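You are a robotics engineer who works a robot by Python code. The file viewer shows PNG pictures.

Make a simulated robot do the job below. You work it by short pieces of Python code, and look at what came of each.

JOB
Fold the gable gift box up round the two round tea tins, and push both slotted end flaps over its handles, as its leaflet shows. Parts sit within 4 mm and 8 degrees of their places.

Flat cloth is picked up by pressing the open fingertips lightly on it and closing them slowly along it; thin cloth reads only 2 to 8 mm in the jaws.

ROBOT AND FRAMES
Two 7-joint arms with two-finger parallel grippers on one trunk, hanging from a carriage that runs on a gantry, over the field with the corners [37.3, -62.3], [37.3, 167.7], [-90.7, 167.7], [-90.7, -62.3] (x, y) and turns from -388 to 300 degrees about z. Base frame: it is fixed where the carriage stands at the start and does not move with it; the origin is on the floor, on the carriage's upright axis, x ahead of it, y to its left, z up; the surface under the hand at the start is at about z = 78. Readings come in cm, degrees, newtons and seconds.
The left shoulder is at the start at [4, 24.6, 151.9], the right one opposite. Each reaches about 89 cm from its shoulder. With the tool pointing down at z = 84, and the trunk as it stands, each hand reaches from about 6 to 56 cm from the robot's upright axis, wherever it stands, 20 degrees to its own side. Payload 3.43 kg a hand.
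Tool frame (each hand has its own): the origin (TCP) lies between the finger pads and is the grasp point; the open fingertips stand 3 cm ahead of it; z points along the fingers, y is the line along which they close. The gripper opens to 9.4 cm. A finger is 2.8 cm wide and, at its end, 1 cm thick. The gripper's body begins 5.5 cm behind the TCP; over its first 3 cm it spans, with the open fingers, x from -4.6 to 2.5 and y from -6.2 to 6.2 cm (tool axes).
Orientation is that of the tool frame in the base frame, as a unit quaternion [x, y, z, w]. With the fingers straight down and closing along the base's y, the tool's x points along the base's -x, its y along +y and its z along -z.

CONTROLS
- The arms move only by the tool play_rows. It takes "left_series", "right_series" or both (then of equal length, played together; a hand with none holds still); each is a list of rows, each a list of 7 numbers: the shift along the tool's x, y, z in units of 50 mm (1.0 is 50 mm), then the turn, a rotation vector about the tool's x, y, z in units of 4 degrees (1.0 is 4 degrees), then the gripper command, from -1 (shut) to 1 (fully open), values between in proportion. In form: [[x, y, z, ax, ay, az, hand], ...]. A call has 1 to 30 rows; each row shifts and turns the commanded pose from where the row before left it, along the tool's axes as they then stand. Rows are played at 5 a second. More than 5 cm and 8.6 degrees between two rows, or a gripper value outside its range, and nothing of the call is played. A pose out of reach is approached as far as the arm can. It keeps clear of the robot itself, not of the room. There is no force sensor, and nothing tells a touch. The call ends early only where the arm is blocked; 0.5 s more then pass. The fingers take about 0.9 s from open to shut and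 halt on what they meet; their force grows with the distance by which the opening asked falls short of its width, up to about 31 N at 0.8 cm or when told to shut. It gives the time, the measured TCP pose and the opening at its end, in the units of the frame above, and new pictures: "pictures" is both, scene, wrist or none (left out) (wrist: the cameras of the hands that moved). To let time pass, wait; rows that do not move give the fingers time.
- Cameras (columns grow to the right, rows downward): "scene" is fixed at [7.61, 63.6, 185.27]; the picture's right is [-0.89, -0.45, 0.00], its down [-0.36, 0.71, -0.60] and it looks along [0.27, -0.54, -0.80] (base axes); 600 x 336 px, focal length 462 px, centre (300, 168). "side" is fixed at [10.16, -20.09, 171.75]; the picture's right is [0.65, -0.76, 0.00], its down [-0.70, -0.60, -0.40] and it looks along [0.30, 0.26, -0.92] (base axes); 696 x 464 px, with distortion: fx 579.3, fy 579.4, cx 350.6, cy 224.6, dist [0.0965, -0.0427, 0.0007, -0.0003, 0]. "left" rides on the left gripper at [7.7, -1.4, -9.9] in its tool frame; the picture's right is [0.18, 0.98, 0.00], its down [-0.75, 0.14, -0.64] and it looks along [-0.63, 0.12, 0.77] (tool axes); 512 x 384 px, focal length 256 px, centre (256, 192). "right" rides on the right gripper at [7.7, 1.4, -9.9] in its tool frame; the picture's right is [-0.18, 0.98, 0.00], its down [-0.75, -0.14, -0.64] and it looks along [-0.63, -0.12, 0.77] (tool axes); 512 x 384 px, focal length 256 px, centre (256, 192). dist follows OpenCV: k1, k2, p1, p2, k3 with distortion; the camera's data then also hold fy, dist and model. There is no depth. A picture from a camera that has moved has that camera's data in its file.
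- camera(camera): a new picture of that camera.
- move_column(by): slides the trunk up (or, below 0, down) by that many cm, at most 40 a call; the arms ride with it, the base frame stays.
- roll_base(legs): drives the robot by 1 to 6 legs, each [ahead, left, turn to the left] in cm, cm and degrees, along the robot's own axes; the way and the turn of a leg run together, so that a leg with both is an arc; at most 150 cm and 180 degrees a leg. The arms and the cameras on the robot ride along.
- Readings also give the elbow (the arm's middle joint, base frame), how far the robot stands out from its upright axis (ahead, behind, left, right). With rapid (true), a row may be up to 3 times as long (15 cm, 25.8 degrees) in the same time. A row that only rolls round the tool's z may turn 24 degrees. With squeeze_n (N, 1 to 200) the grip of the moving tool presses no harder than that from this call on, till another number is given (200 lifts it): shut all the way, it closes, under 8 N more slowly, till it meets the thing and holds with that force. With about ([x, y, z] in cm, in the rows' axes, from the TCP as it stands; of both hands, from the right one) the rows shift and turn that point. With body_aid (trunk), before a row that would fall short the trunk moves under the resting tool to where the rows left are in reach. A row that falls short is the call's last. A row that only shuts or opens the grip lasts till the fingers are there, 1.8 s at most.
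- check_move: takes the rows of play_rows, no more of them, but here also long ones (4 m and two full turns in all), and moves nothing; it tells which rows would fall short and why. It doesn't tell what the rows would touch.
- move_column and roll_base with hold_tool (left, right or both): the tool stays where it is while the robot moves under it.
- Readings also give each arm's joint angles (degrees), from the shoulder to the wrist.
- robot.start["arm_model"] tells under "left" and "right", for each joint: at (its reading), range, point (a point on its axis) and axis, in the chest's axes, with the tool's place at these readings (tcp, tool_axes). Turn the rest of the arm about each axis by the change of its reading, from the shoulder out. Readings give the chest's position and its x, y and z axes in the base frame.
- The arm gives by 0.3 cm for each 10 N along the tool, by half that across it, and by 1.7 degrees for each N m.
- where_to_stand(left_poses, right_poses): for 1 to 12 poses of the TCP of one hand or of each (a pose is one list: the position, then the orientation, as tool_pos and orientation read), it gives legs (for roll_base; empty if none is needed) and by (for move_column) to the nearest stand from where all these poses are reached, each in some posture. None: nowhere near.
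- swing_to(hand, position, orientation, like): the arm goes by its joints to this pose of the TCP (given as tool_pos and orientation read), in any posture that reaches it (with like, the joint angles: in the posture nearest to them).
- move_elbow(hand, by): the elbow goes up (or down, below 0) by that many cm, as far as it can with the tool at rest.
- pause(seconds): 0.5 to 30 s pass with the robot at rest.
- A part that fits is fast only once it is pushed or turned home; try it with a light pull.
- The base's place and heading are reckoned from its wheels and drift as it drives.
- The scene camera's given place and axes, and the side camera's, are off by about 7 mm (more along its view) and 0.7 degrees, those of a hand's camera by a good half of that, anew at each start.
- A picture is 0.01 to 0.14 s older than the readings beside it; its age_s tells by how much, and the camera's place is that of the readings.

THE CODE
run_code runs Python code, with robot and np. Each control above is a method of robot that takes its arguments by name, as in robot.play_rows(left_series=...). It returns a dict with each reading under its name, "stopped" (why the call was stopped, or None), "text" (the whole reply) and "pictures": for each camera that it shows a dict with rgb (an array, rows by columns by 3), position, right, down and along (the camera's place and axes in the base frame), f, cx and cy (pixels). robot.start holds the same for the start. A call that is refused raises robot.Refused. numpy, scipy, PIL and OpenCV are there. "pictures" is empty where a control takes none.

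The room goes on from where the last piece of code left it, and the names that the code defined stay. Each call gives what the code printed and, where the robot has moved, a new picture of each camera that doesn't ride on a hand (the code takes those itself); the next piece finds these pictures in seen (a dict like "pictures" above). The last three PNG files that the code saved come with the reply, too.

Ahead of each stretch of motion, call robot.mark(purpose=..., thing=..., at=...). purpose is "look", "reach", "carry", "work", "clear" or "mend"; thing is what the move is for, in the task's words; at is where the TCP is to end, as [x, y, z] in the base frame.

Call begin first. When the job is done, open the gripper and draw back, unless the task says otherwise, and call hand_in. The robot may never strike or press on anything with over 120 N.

Request:
begin()

```text
The code runs in /workdir/runs/start0.
time: 0.0
left_tool_pos: [58.17, 8.4, 108.44]
left_orientation: [0.0, 1.0, 0.0, 0.0]
left_gripper_width: 9.42
left_joint angles: [30.4, -8.7, -14.2, 68.0, -0.9, -99.5, 17.5]
left_elbow: [23.02, 18.65, 124.57]
right_tool_pos: [46.37, -35.12, 102.47]
right_orientation: [0.0, 1.0, 0.0, 0.0]
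right_gripper_width: 9.41
right_joint angles: [7.4, 1.9, 13.5, 91.6, 0.7, -99.3, -14.4]
right_elbow: [11.03, -26.43, 118.81]
trunk travel left (down, up): [-75.2, 2.9]
robot x, y, heading: [-0.11, -0.33, 0.2]
stands out: [62.9, 9.4, 31.1, 41.3]
chest position: [0.03, -0.05, 151.97]
chest axes: [[1.0, 0.0, 0.0], [0.0, 1.0, 0.0], [0.0, 0.0, 1.0]]
at 0 s; pictures: scene, side
```

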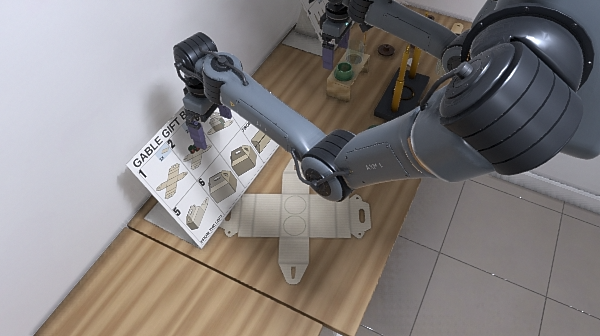

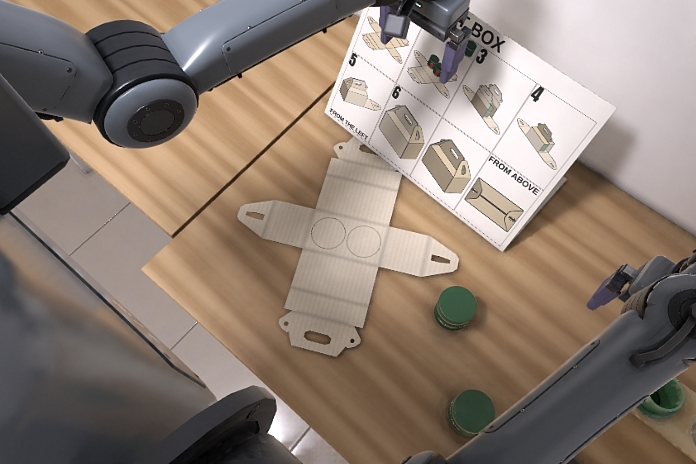

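```python
from PIL import Image
import cv2, json
print(robot.start.keys())
for k,v in robot.start.items():
    if k not in('pictures','text'): print(k,v)
P={}
for c in ['scene','side','left','right']:
    r=robot.camera(camera=c)
    p=r['pictures'][c]; P[c]=p
    print(c,{k:v for k,v in p.items() if k!='rgb'})
def up(p,box=None,s=3):
    im=Image.fromarray(np.asarray(p['rgb'],np.uint8))
    if box: im=im.crop(box)
    return im.resize((int(im.width*s),int(im.height*s)),Image.LANCZOS)
up(P['left'],s=2).save('l.png');up(P['right'],s=2).save('r.png')
up(P['side'],(310,0,630,260),4).save('s.png')
```

```text
dict_keys(['stopped', 'text', 'time', 'left_tool_pos', 'left_orientation', 'left_gripper_width', 'left_joint angles', 'left_elbow', 'right_tool_pos', 'right_orientation', 'right_gripper_width', 'right_joint angles', 'right_elbow', 'trunk travel left (down, up)', 'robot x, y, heading', 'stands out', 'chest position', 'chest axes', 'pictures', 'arm_model'])
stopped None
time 0.0
left_tool_pos [58.17, 8.4, 108.44]
left_orientation [0.0, 1.0, 0.0, 0.0]
left_gripper_width 9.42
left_joint angles [30.4, -8.7, -14.2, 68.0, -0.9, -99.5, 17.5]
left_elbow [23.02, 18.65, 124.57]
right_tool_pos [46.37, -35.12, 102.47]
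right_orientation [0.0, 1.0, 0.0, 0.0]
right_gripper_width 9.41
right_joint angles [7.4, 1.9, 13.5, 91.6, 0.7, -99.3, -14.4]
right_elbow [11.03, -26.43, 118.81]
trunk travel left (down, up) [-75.2, 2.9]
robot x, y, heading [-0.11, -0.33, 0.2]
stands out [62.9, 9.4, 31.1, 41.3]
chest position [0.03, -0.05, 151.97]
chest axes [[1.0, 0.0, 0.0], [0.0, 1.0, 0.0], [0.0, 0.0, 1.0]]
arm_model {'left': {'at': [30.35, -8.68, -14.16, 68.04, -0.92, -99.49, 17.46], 'range': [[-66.0, 170.0], [-23.0, 147.0], [-147.0, 147.0], [2.0, 144.0], [-84.0, 84.0], [-115.0, 115.0], [-172.0, 172.0]], 'point': [[4.0, 17.32, 0.0], [4.0, 24.62, 0.0], [9.08, 23.08, -8.67], [23.48, 18.75, -27.27], [50.74, 10.65, -25.68], [58.09, 8.34, -24.39], [58.09, 8.34, -29.89]], 'axis': [[0.0, -1.0, 0.0], [0.8629, 0.0, 0.5053], [-0.4995, 0.1509, 0.8531], [-0.285, -0.9585, 0.0026], [-0.1574, 0.0495, 0.9863], [-0.3001, -0.9539, 0.0], [0.0, 0.0, 1.0]], 'slides': [False, False, False, False, False, False, False], 'tcp': [58.09, 8.34, -43.39], 'tool_axes': [[-1.0, 0.0, 0.0], [0.0, 1.0, 0.0], [0.0, 0.0, -1.0]]}, 'right': {'at': [7.41, 1.92, 13.51, 91.63, 0.75, -99.28, -14.38], 'range': [[-66.0, 170.0], [-23.0, 147.0], [-147.0, 147.0], [2.0, 144.0], [-84.0, 84.0], [-115.0, 115.0], [-172.0, 172.0]], 'point': [[4.0, -17.32, 0.0], [4.0, -24.62, 0.0], [5.31, -24.96, -10.07], [11.38, -26.48, -33.16], [39.02, -33.18, -31.68], [46.49, -35.1, -30.42], [46.49, -35.1, -35.92]], 'axis': [[0.0, -1.0, 0.0], [-0.9916, 0.0, -0.129], [0.1289, -0.0334, -0.9911], [-0.2358, -0.9718, 0.0021], [0.1562, -0.04, -0.9869], [-0.2483, -0.9687, 0.0], [0.0, 0.0, -1.0]], 'slides': [False, False, False, False, False, False, False], 'tcp': [46.49, -35.1, -49.42], 'tool_axes': [[-1.0, 0.0001, 0.0], [0.0001, 1.0, 0.0], [0.0, 0.0, -1.0]]}}
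scene {'position': array([  7.61,  63.6 , 185.27]), 'right': array([-0.8921, -0.4519,  0.    ]), 'down': array([-0.3609,  0.7125, -0.6017]), 'along': array([ 0.2719, -0.5368, -0.7987]), 'f': 461.6, 'cx': 300.0, 'cy': 168.0, 'age_s': 0.027}
side {'position': array([ 10.16, -20.09, 171.75]), 'right': array([ 0.6508, -0.7592,  0.    ]), 'down': array([-0.6973, -0.5978, -0.3955]), 'along': array([ 0.3003,  0.2574, -0.9185]), 'f': 579.3, 'cx': 350.6, 'cy': 224.6, 'fy': 579.4, 'dist': array([ 0.0965, -0.0427,  0.0007, -0.0003,  0.    ]), 'model': 'radial', 'age_s': 0.027}
left {'position': array([ 50.43,   6.9 , 118.46]), 'right': array([-1.833e-01,  9.830e-01, -1.000e-04]), 'down': array([0.7542, 0.1407, 0.6413]), 'along': array([ 0.6305,  0.1175, -0.7673]), 'f': 255.9, 'cx': 256.0, 'cy': 192.0, 'age_s': 0.038}
right {'position': array([ 38.77, -33.62, 112.35]), 'right': array([1.856e-01, 9.826e-01, 8.000e-04]), 'down': array([ 0.7539, -0.143 ,  0.6412]), 'along': array([ 0.6302, -0.1185, -0.7674]), 'f': 255.9, 'cx': 256.0, 'cy': 192.0, 'age_s': 0.02}
at 0 s; pictures: l.png, r.png, s.png
```

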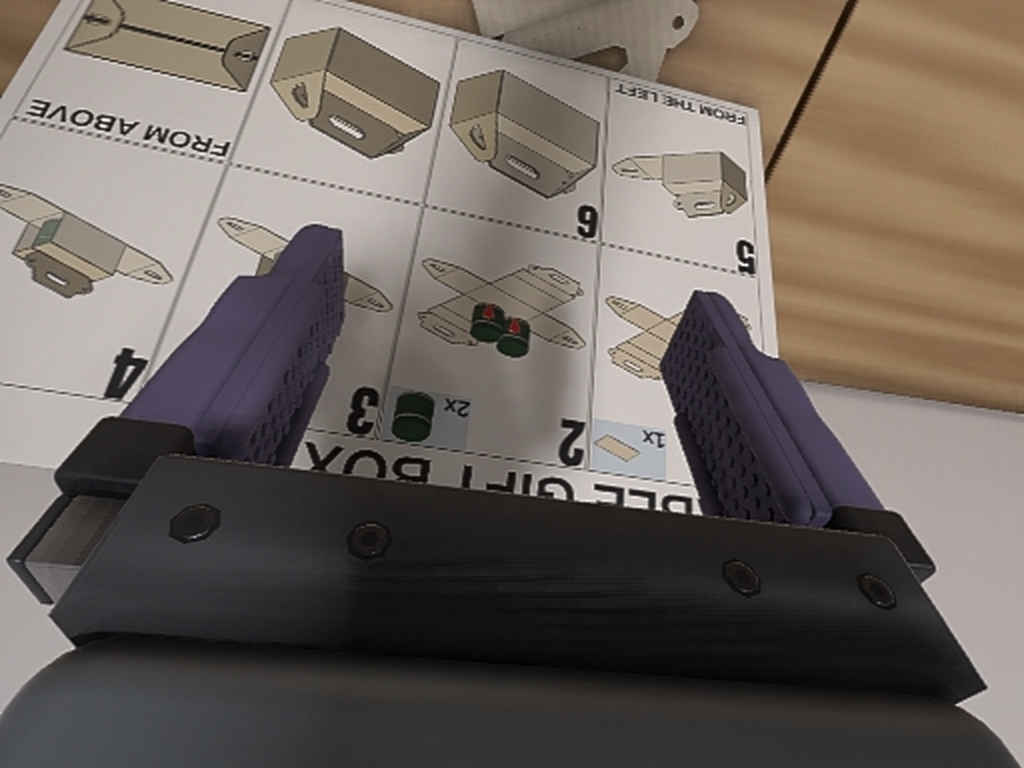

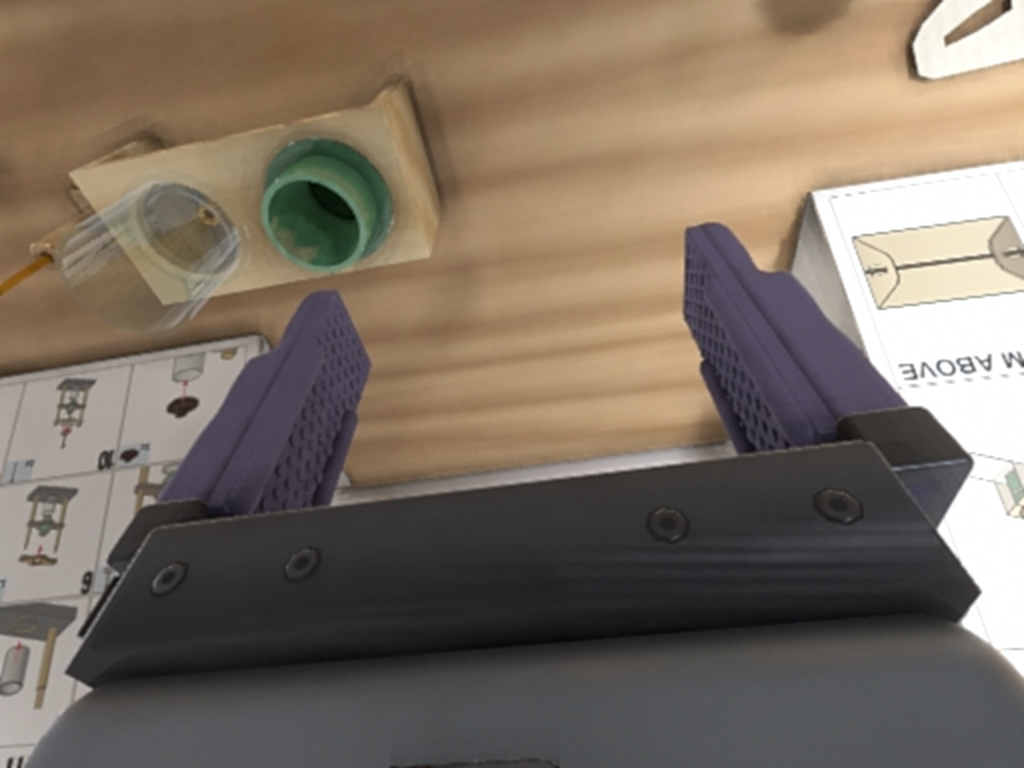

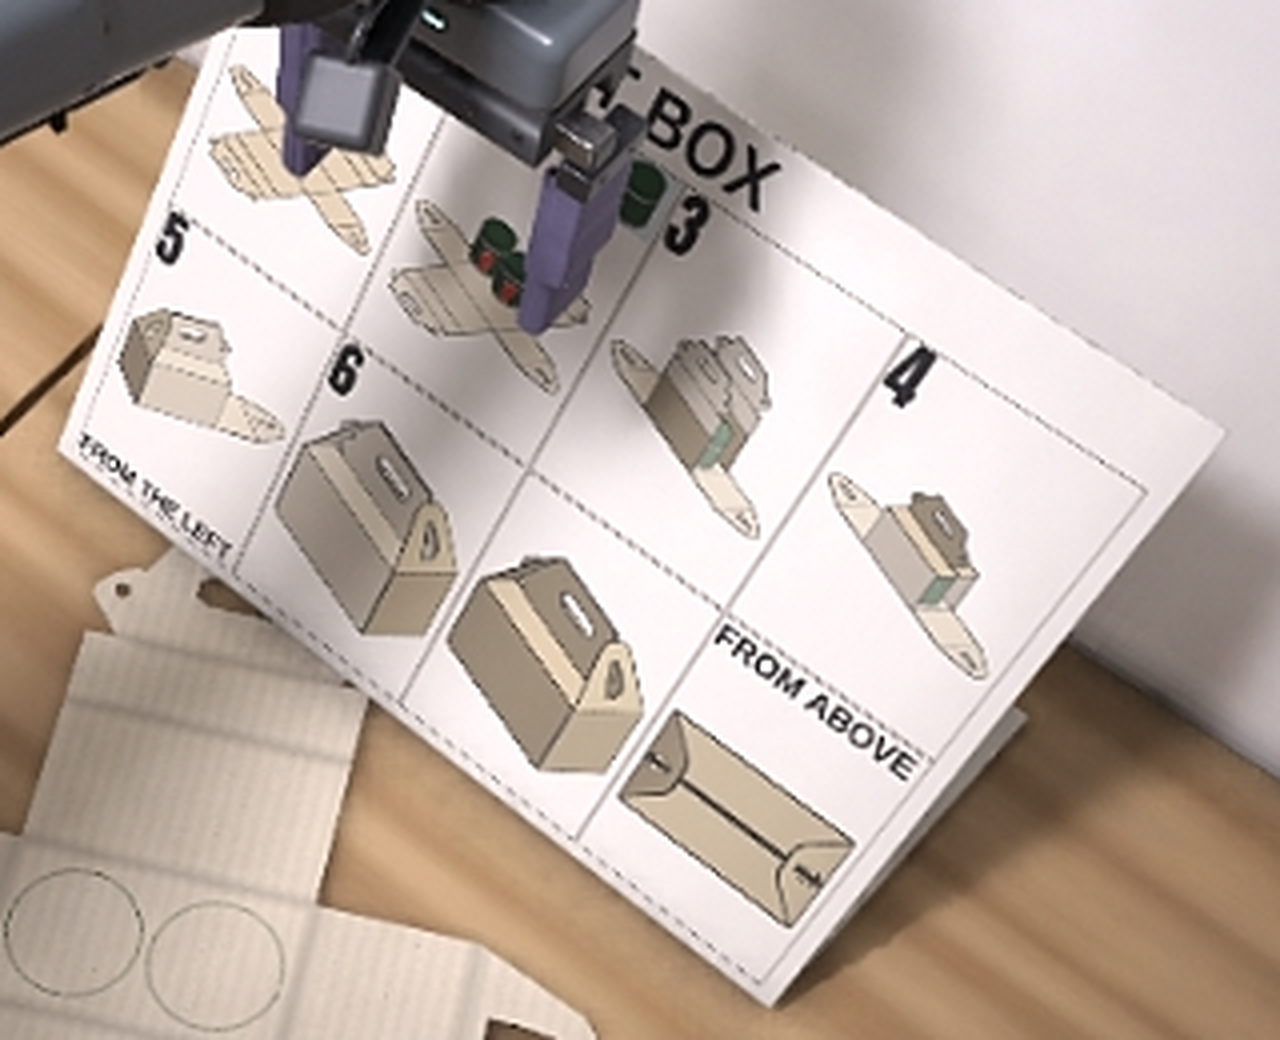

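```python
up(P['left'],(0,0,400,200),4).rotate(180).save('l.png')
up(P['scene'],(115,90,395,300),5).save('sc.png')
up(P['side'],(220,120,520,450),4).save('s.png')
```

```text
at 0 s; pictures: l.png, sc.png, s.png
```

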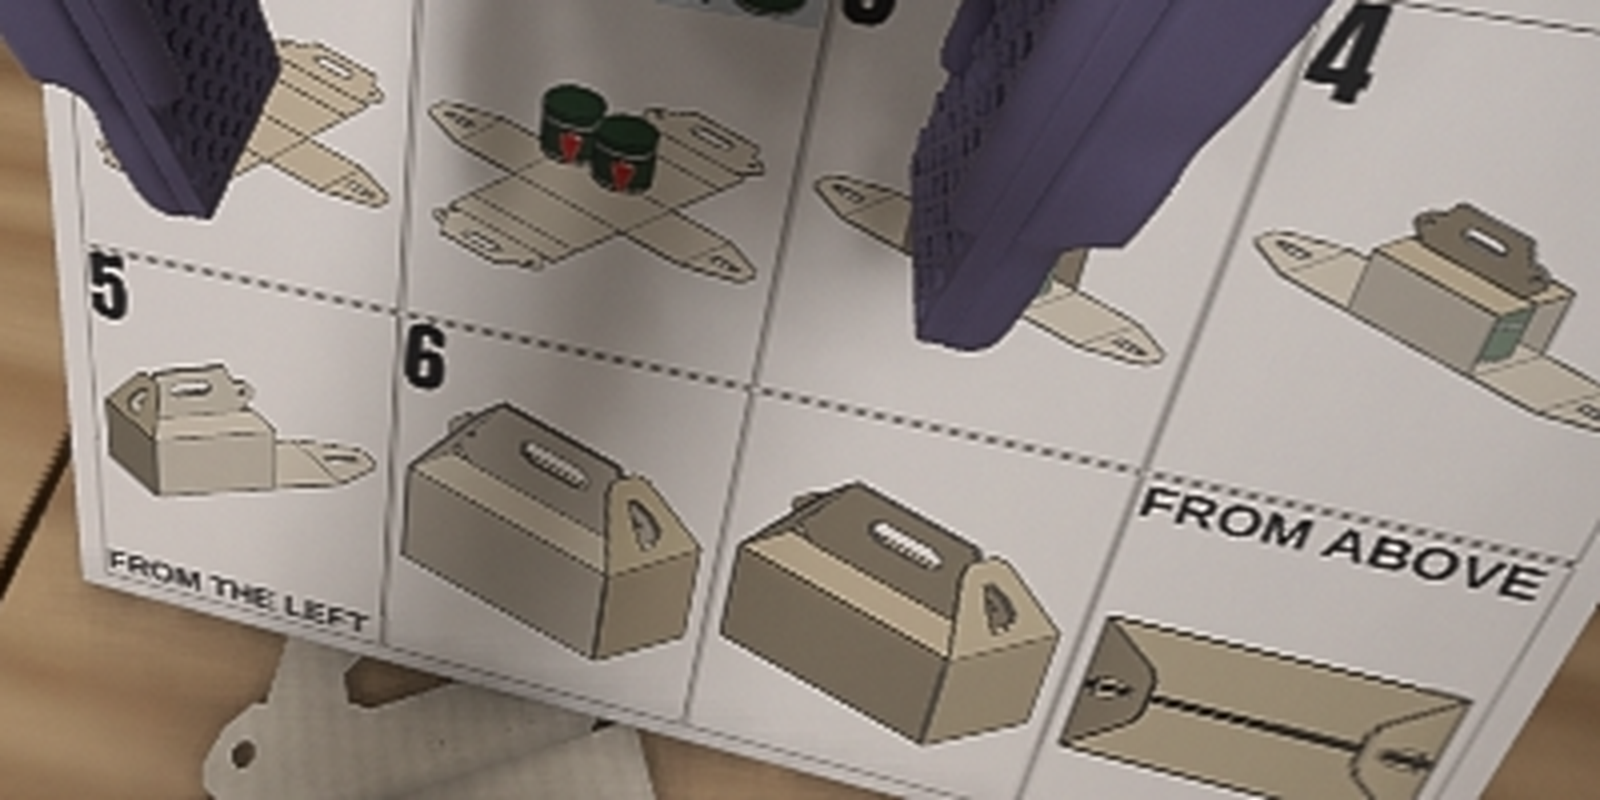

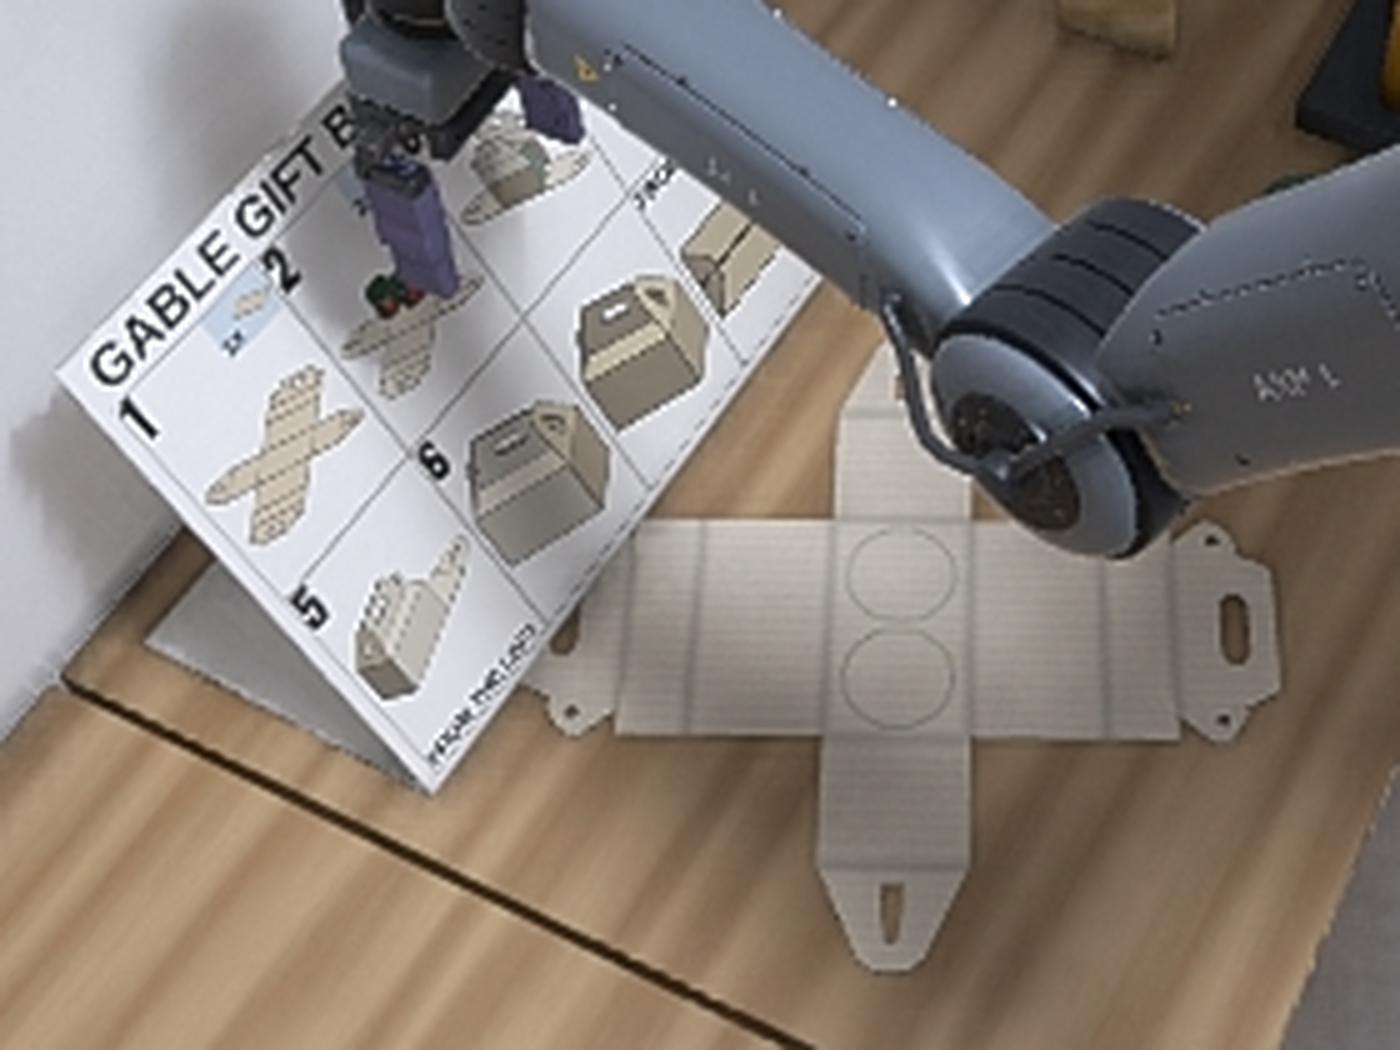

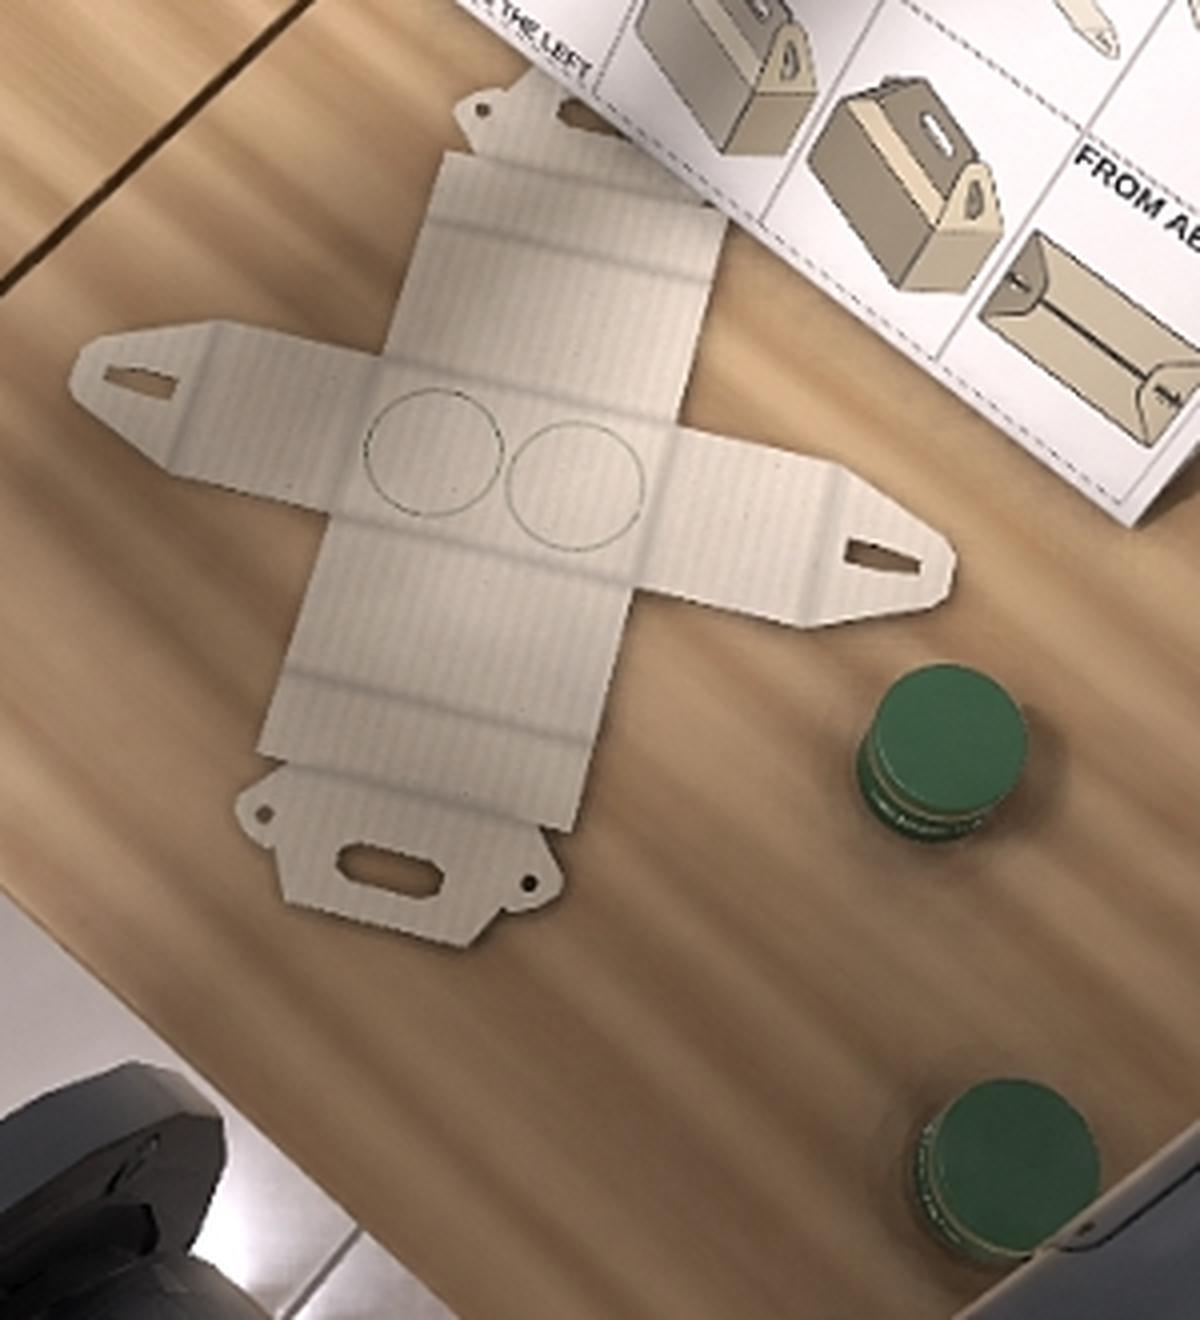

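```python
from scipy.spatial.transform import Rotation as R
def ray(p,u,v):
    if 'dist' in p:
        K=np.array([[p['f'],0,p['cx']],[0,p.get('fy',p['f']),p['cy']],[0,0,1]])
        x,y=cv2.undistortPoints(np.array([[[u,v]]],float),K,np.array(p['dist'],float))[0,0]
    else: x,y=(u-p['cx'])/p['f'],(v-p['cy'])/p['f']
    d=np.array(p['along'])+x*np.array(p['right'])+y*np.array(p['down'])
    return np.array(p['position'],float),d/np.linalg.norm(d)
def proj(p,X):
    X=np.asarray(X,float); d=X-np.array(p['position'])
    z=d@np.array(p['along']); x=d@np.array(p['right'])/z; y=d@np.array(p['down'])/z
    if 'dist' in p:
        k1,k2,p1,p2,k3=p['dist']; r2=x*x+y*y; s=1+k1*r2+k2*r2**2+k3*r2**3
        x,y=x*s+2*p1*x*y+p2*(r2+2*x*x), y*s+p1*(r2+2*y*y)+2*p2*x*y
    return np.stack([p['cx']+p['f']*x,p['cy']+p.get('fy',p['f'])*y],-1)
def onz(p,u,v,z):
    o,d=ray(p,u,v); return o+d*(z-o[2])/d[2]
def tri(obs):
    A=np.zeros((3,3));b=np.zeros(3)
    for p,u,v in obs:
        o,d=ray(p,u,v);M=np.eye(3)-np.outer(d,d);A+=M;b+=M@o
    X=np.linalg.solve(A,b)
    return X,[round(float(np.linalg.norm(np.cross(X-ray(p,u,v)[0],ray(p,u,v)[1]))),2) for p,u,v in obs]
np.set_printoptions(precision=2,suppress=True,linewidth=150)
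sc=lambda u,v:(P['scene'],115+u/5,90+v/5)
sd=lambda u,v:(P['side'],220+u/4,120+v/4)
sd1=lambda u,v:(P['side'],310+u/4,v/4)
lf=lambda u,v:(P['left'],u/2,v/2)
pairs={'farL hole':[sc(571,712),sd(483,109),lf(679,22)],'nearL hole':[sc(1224,720),sd(264,814)],'nearR hole':[sc(1211,540),sd(529,883)],
'farL corner':[sc(615,735),sd(445,152)],'nearL corner':[sc(1179,740),sd(257,751)],'base farL':[sc(822,737),sd(382,357)],'base nearL':[sc(968,738),sd(329,513)],'base farR':[sc(835,520),sd(679,426)],
'leaf BL':[sc(432,793),sd1(60,452),lf(757,108)],'leaf TL':[sc(57,372)]}
for k,o in pairs.items():
    if len(o)>1: print(k,*tri(o))
print('leaf BR',*tri([sd1(772,1006),(P['right'],812/2,193/2)]))
```

```text
farL hole [51.78 18.34 76.91] [0.16, 0.26, 0.12]
nearL hole [20.59  3.05 76.73] [0.13, 0.13]
nearR hole [25.57 -7.16 76.81] [0.1, 0.1]
farL corner [49.17 18.28 76.37] [0.16, 0.16]
nearL corner [22.32  5.14 76.57] [0.17, 0.17]
base farL [39.32 13.42 76.38] [0.17, 0.17]
base nearL [32.24 10.08 76.56] [0.08, 0.08]
base farR [45.26  1.02 76.6 ] [0.26, 0.26]
leaf BL [55.56 25.73 77.06] [0.12, 0.29, 0.22]
leaf BR [ 53.51 -16.99  79.51] [0.18, 0.18]
at 0 s; pictures: none, as the robot has not moved
```

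```python
def ortho(p,z,xr,yr,s=20,T=None):
    # image: up = +x, left = +y
    xs=np.arange(xr[1],xr[0],-1/s);ys=np.arange(yr[1],yr[0],-1/s)
    X,Y=np.meshgrid(xs,ys,indexing='ij')
    W=np.stack([X,Y,np.full_like(X,z)],-1)
    if T is not None: W=T(W)
    uv=proj(p,W).astype(np.float32)
    im=cv2.remap(np.asarray(p['rgb'],np.uint8),uv[...,0],uv[...,1],cv2.INTER_CUBIC)
    return im
def grid(im,xr,yr,s,step=5,col=(0,0,255)):
    im=im.copy(); ov=im.copy()
    for x in np.arange(np.ceil(xr[0]/step)*step,xr[1],step):
        r=int(round((xr[1]-x)*s));cv2.line(ov,(0,r),(im.shape[1],r),col,1)
    for y in np.arange(np.ceil(yr[0]/step)*step,yr[1],step):
        c=int(round((yr[1]-y)*s));cv2.line(ov,(c,0),(c,im.shape[0]),col,1)
    im=cv2.addWeighted(im,.7,ov,.3,0)
    for x in np.arange(np.ceil(xr[0]/step)*step,xr[1],step):
        cv2.putText(im,'%g'%x,(2,int((xr[1]-x)*s)-2),0,.45,col,1)
    for y in np.arange(np.ceil(yr[0]/step)*step,yr[1],step):
        cv2.putText(im,'%g'%y,(int((yr[1]-y)*s)+2,12),0,.45,col,1)
    return im
xr=(10,70);yr=(-35,35)
for c in ['side','scene','left']:
    Image.fromarray(grid(ortho(P[c],76.8,xr,yr,18),xr,yr,18)).save(c+'.png')
```

```text
at 0 s; pictures: side.png, scene.png, left.png
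```

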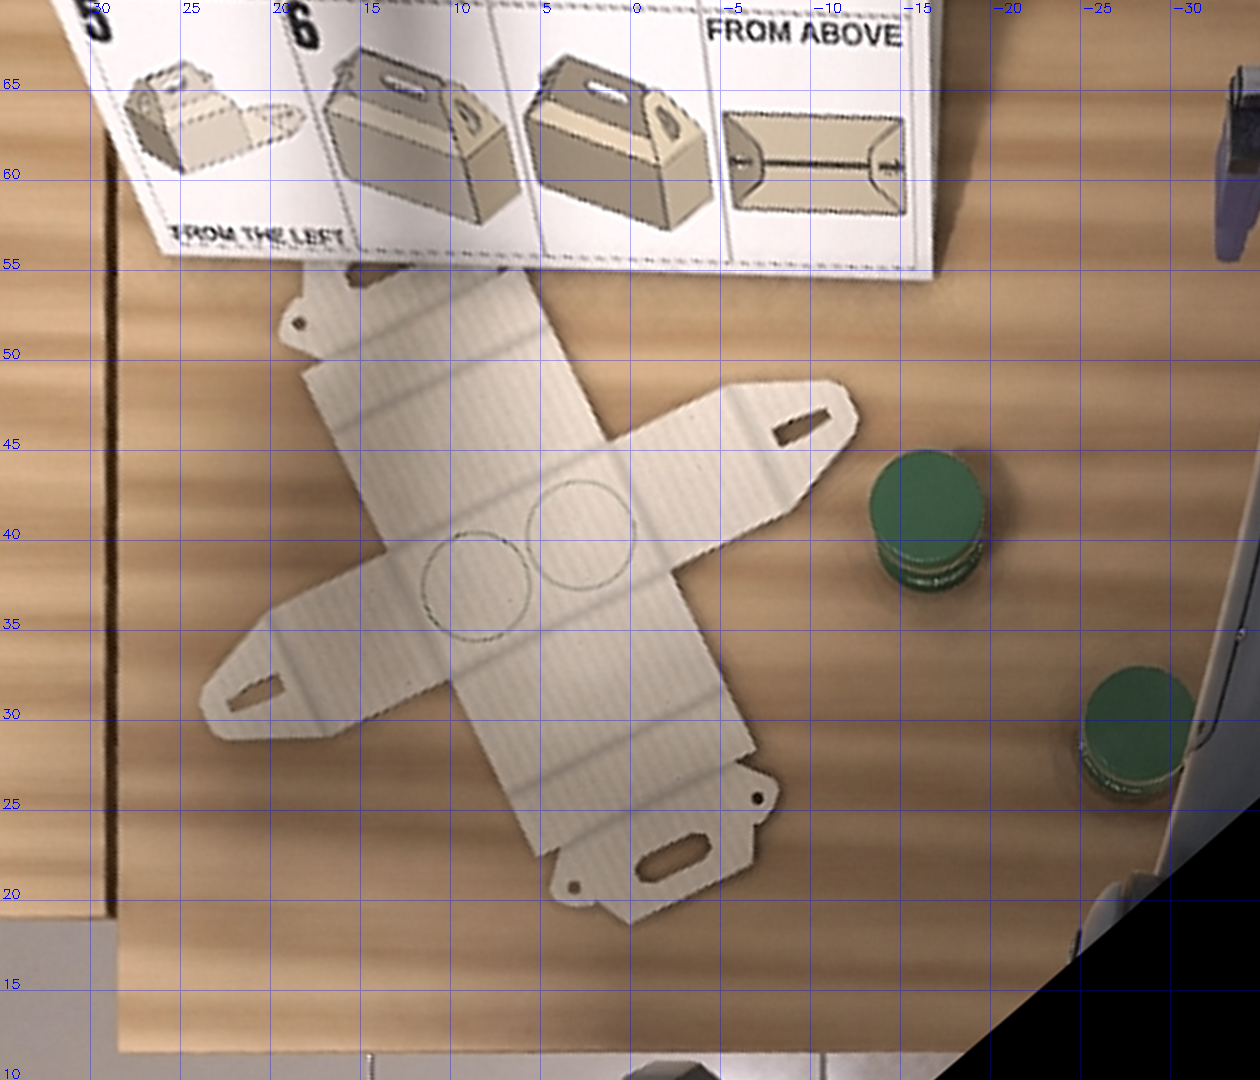

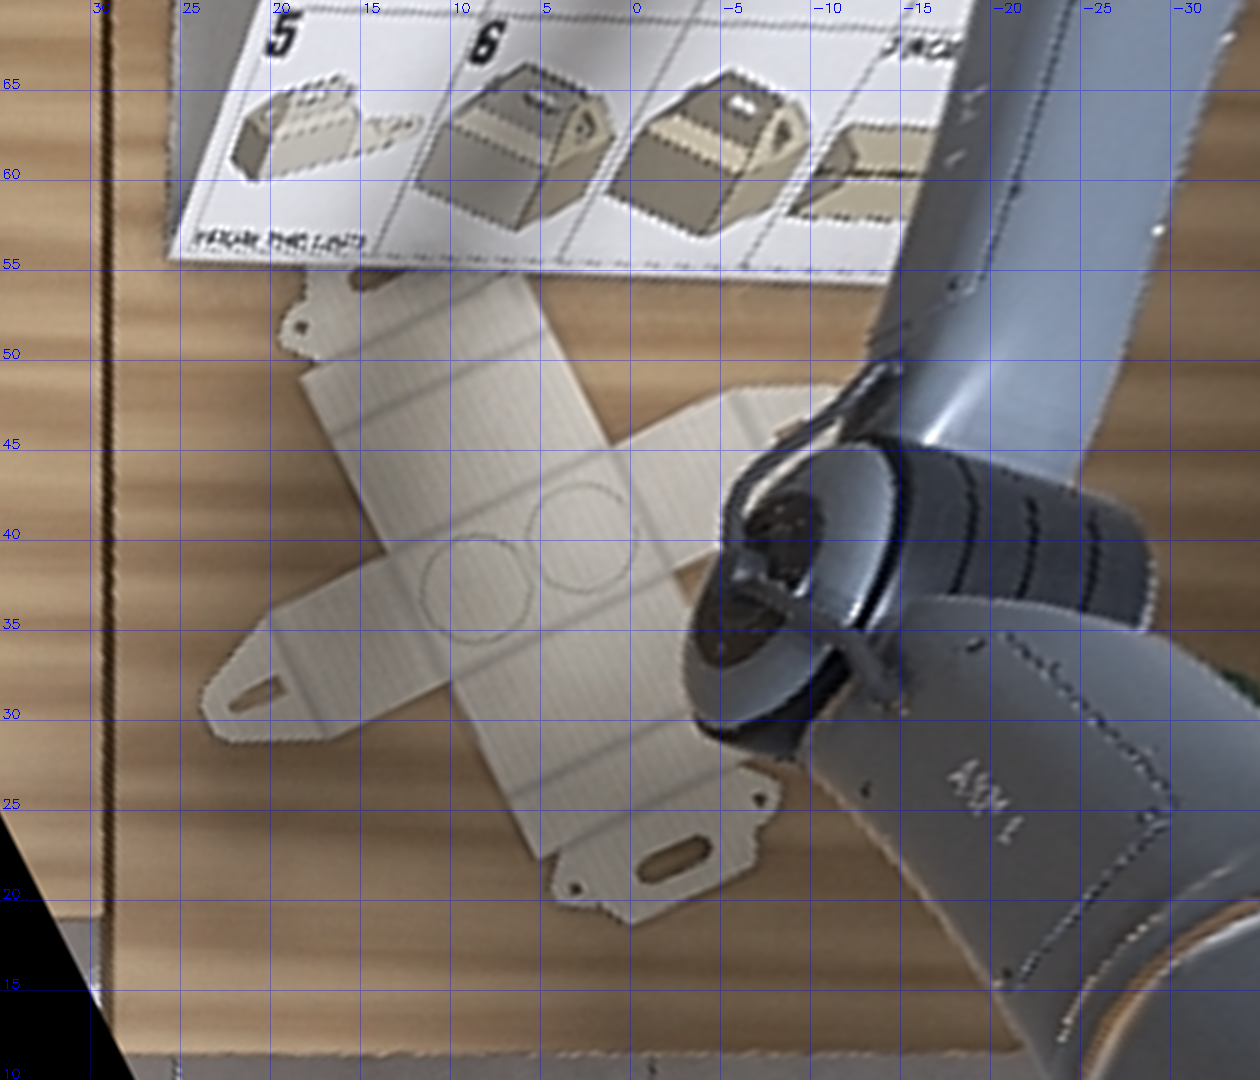

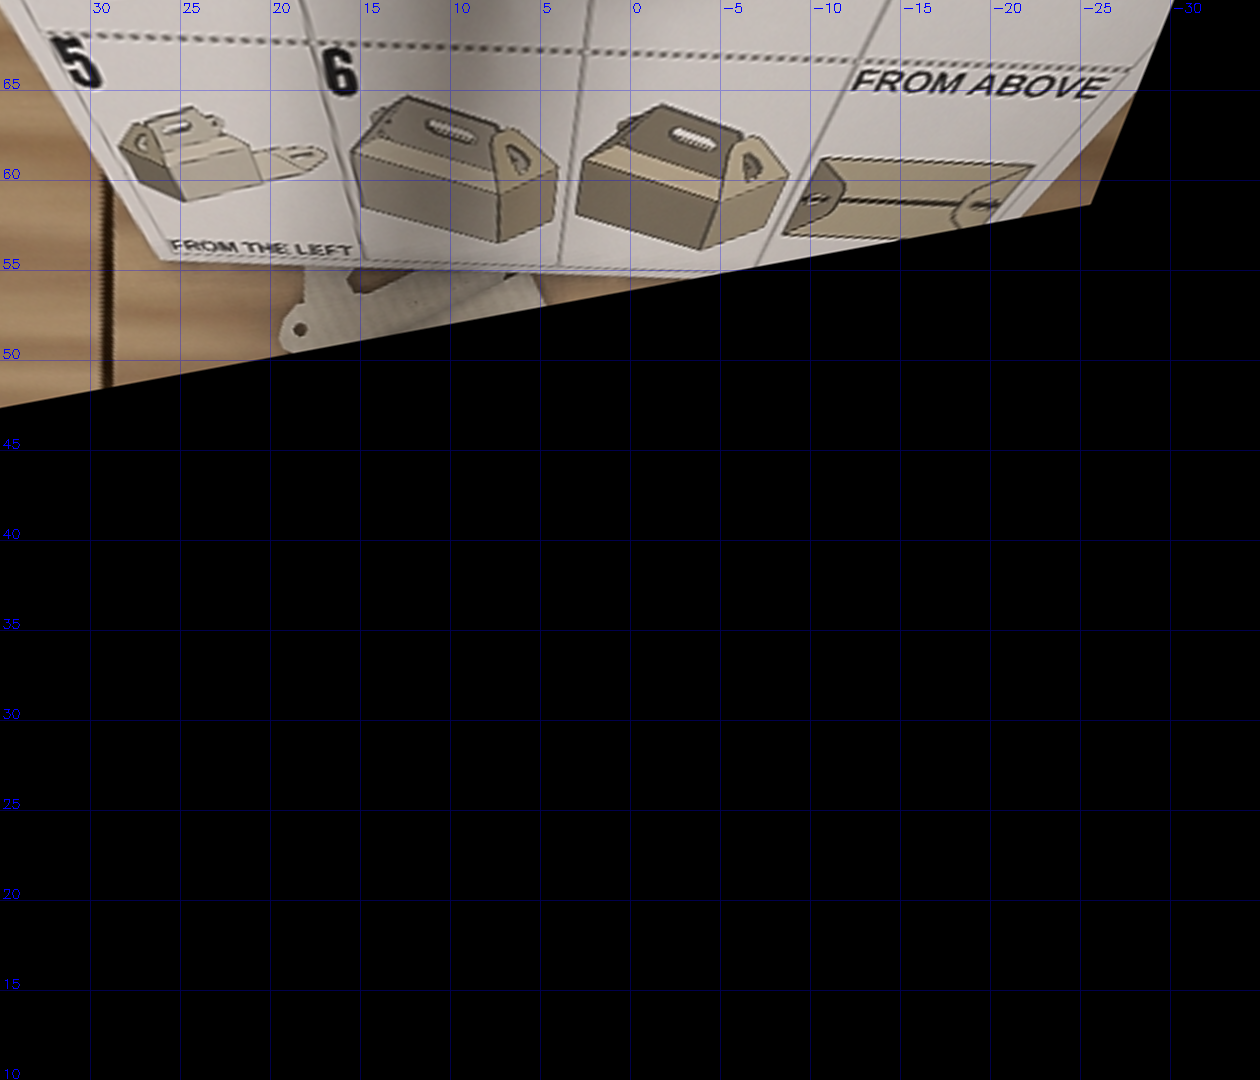

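```python
def boxT(C,ang):
    a=np.radians(ang); v=np.array([np.cos(a),np.sin(a),0]); l=np.array([-np.sin(a),np.cos(a),0])
    return lambda W: np.array([C[0],C[1],0])+W[...,0:1]*v+W[...,1:2]*l+W[...,2:3]*np.array([0,0,1.])
xr=(-22,22);yr=(-22,22)
Image.fromarray(grid(ortho(P['side'],76.8,xr,yr,30,boxT((38.82,5.67),26.0)),xr,yr,30,step=2)).save('o.png')
print('leaflet top', tri([sd1(1226,432),(P['scene'],300,20)])[0] if 0 else '')
# leaflet plane from two views
print(tri([sd1(345,330),sc(405,452),lf(600,243)]))
print(tri([sd1(527,470),sc(512,330),lf(423,204)]))
```

```text
leaflet top 
(array([62.48, 14.51, 89.11]), [0.1, 0.18, 0.13])
(array([62.64,  4.24, 87.86]), [0.31, 0.3, 0.51])
at 0 s; pictures: o.png
```

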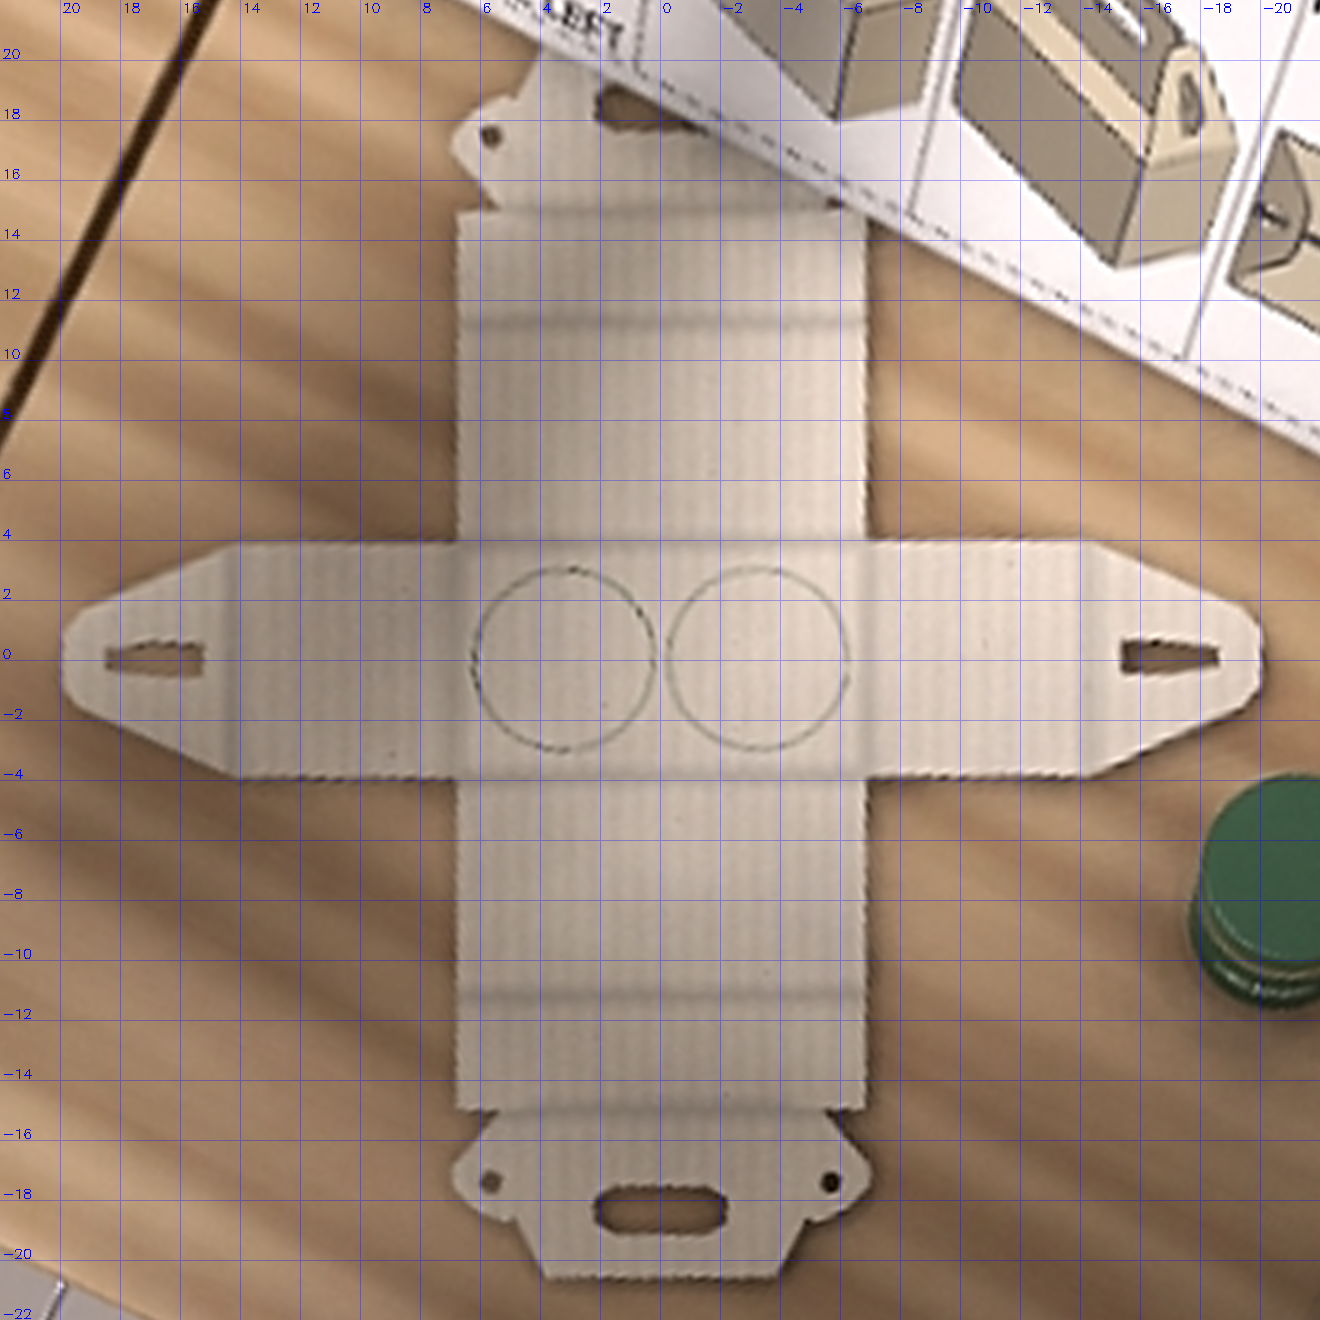

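```python
from scipy.spatial.transform import Slerp
from scipy.interpolate import PchipInterpolator
R0=R.from_quat([0,1,0,0])
def Rz(a): return R.from_euler('z',a,degrees=True)
def Rx(a): return R.from_euler('x',a,degrees=True)
def Ry(a): return R.from_euler('y',a,degrees=True)
cmd={h:[np.array(robot.start[h+'_tool_pos'],float),R0,9.4] for h in('left','right')}
last=robot.start
def gval(w): return float(np.clip(w/9.4*2-1,-1,1))
def dense(h,wps,n=40):
    # wps: list of (pos,rot,width); None keeps the previous value. Returns a densely sampled path
    pts=[cmd[h]]
    for w in wps:
        q=pts[-1]; w=list(w)+[None]*(3-len(w))
        pts.append([q[0] if w[0] is None else np.array(w[0],float), q[1] if w[1] is None else w[1], q[2] if w[2] is None else w[2]])
    return pts
def plan(paths,v=3.0,w=6.5,roll=14,ease=True,nmin=1,smooth=True):
    # paths: dict hand->waypoint list (equal counts); returns dict hand->list of poses
    P_={h:dense(h,wp) for h,wp in paths.items()}
    m=len(next(iter(P_.values())))
    seg=np.zeros(m-1)
    for h,pts in P_.items():
        for i in range(m-1):
            rv=np.degrees((pts[i][1].inv()*pts[i+1][1]).as_rotvec())
            seg[i]=max(seg[i],np.linalg.norm(pts[i+1][0]-pts[i][0])/v,np.linalg.norm(rv)/w,abs(pts[i+1][2]-pts[i][2])/3.0,1e-3)
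    t=np.r_[0,np.cumsum(seg)]; T=t[-1]
    N=max(nmin,int(np.ceil(T+(1.5 if ease and T>1.5 else 0))))
    wt=np.ones(N)
    if ease and N>=4: wt[0]=.5;wt[-1]=.35;wt[-2]=.75
    s=np.cumsum(wt)/wt.sum()*T; s[-1]=T
    out={}
    for h,pts in P_.items():
        X=np.array([p[0] for p in pts])
        pos=PchipInterpolator(t,X)(s) if (smooth and m>2) else np.stack([np.interp(s,t,X[:,k]) for k in range(3)],1)
        rot=Slerp(t,R.concatenate([p[1] for p in pts]))(s)
        g=np.interp(s,t,[p[2] for p in pts])
        out[h]=[[pos[i],rot[i],g[i]] for i in range(N)]
    return out
def torows(start,poses):
    rows=[];p,r=start[0],start[1]
    for q,rq,g in poses:
        rows.append([*(r.inv().apply(q-p)/5),*(np.degrees((r.inv()*rq).as_rotvec())/4),gval(g)]); p,r=q,rq
    return [[float(x) for x in row] for row in rows]
def show(r):
    for h in('left','right'):
        p=np.array(r[h+'_tool_pos']);q=R.from_quat(r[h+'_orientation'])
        print(h,p,'err',p-cmd[h][0],'rot err',np.degrees((q*cmd[h][1].inv()).as_rotvec()).round(1),'w',r[h+'_gripper_width'],'j',r[h+'_joint angles'])
    print('t',r['time'],'stopped',r['stopped'],'chest',r['chest position'])
def check(pl):
    N=len(next(iter(pl.values())))
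    idx=list(range(N)) if N<=30 else list(np.unique(np.linspace(0,N-1,30).round().astype(int)))
    r=robot.check_move(**{h+'_series':torows(cmd[h],[pl[h][i] for i in idx]) for h in pl})
    print(r['text'] if isinstance(r,dict) else r)
def run(pl,pictures=None,**kw):
    global last
    N=len(next(iter(pl.values())));k=int(np.ceil(N/30));n=int(np.ceil(N/k))
    for i in range(0,N,n):
        a={h+'_series':torows(cmd[h],pl[h][i:i+n]) for h in pl}
        if pictures and i+n>=N: a['pictures']=pictures
        r=robot.play_rows(**a,**kw); last=r
        for h in pl: cmd[h]=list(pl[h][min(i+n,N)-1])
        if r['stopped']:
            print('STOPPED',r['text']);break
    show(r); return r
def go(left=None,right=None,pictures=None,squeeze_n=None,**kw):
    pl=plan({h:w for h,w in(('left',left),('right',right)) if w is not None},**kw)
    return run(pl,pictures,**({'squeeze_n':squeeze_n} if squeeze_n else {}))
def cam(c): return robot.camera(camera=c)['pictures'][c]
def save(p,name,box=None,s=2): up(p,box,s).save(name)
pl=plan({'left':[((37.5,7.0,90),R0)],'right':[((40,-16.7,92),R0)]})
check(pl)
robot.mark(purpose='reach',thing='gable gift box blank and first tea tin',at=[37.5,7,90])
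r=run(pl)
L1=cam('left');R1=cam('right')
save(L1,'l.png');save(R1,'r.png')
```

```text
every row is in reach
left [37.24  6.99 90.2 ] err [-0.26 -0.01  0.2 ] rot err [0. 0. 0.] w 9.42 j [-1.0, 0.0, -28.1, 81.8, 3.2, -80.9, 24.9]
right [ 40.16 -16.79  92.06] err [ 0.16 -0.09  0.06] rot err [-0.1  0.   0. ] w 9.41 j [-2.9, -0.2, -13.2, 86.7, 8.9, -83.9, 4.3]
t 2.7 stopped None chest [0.02, -0.05, 151.97]
at 3 s; pictures: scene, side, l.png, r.png
```

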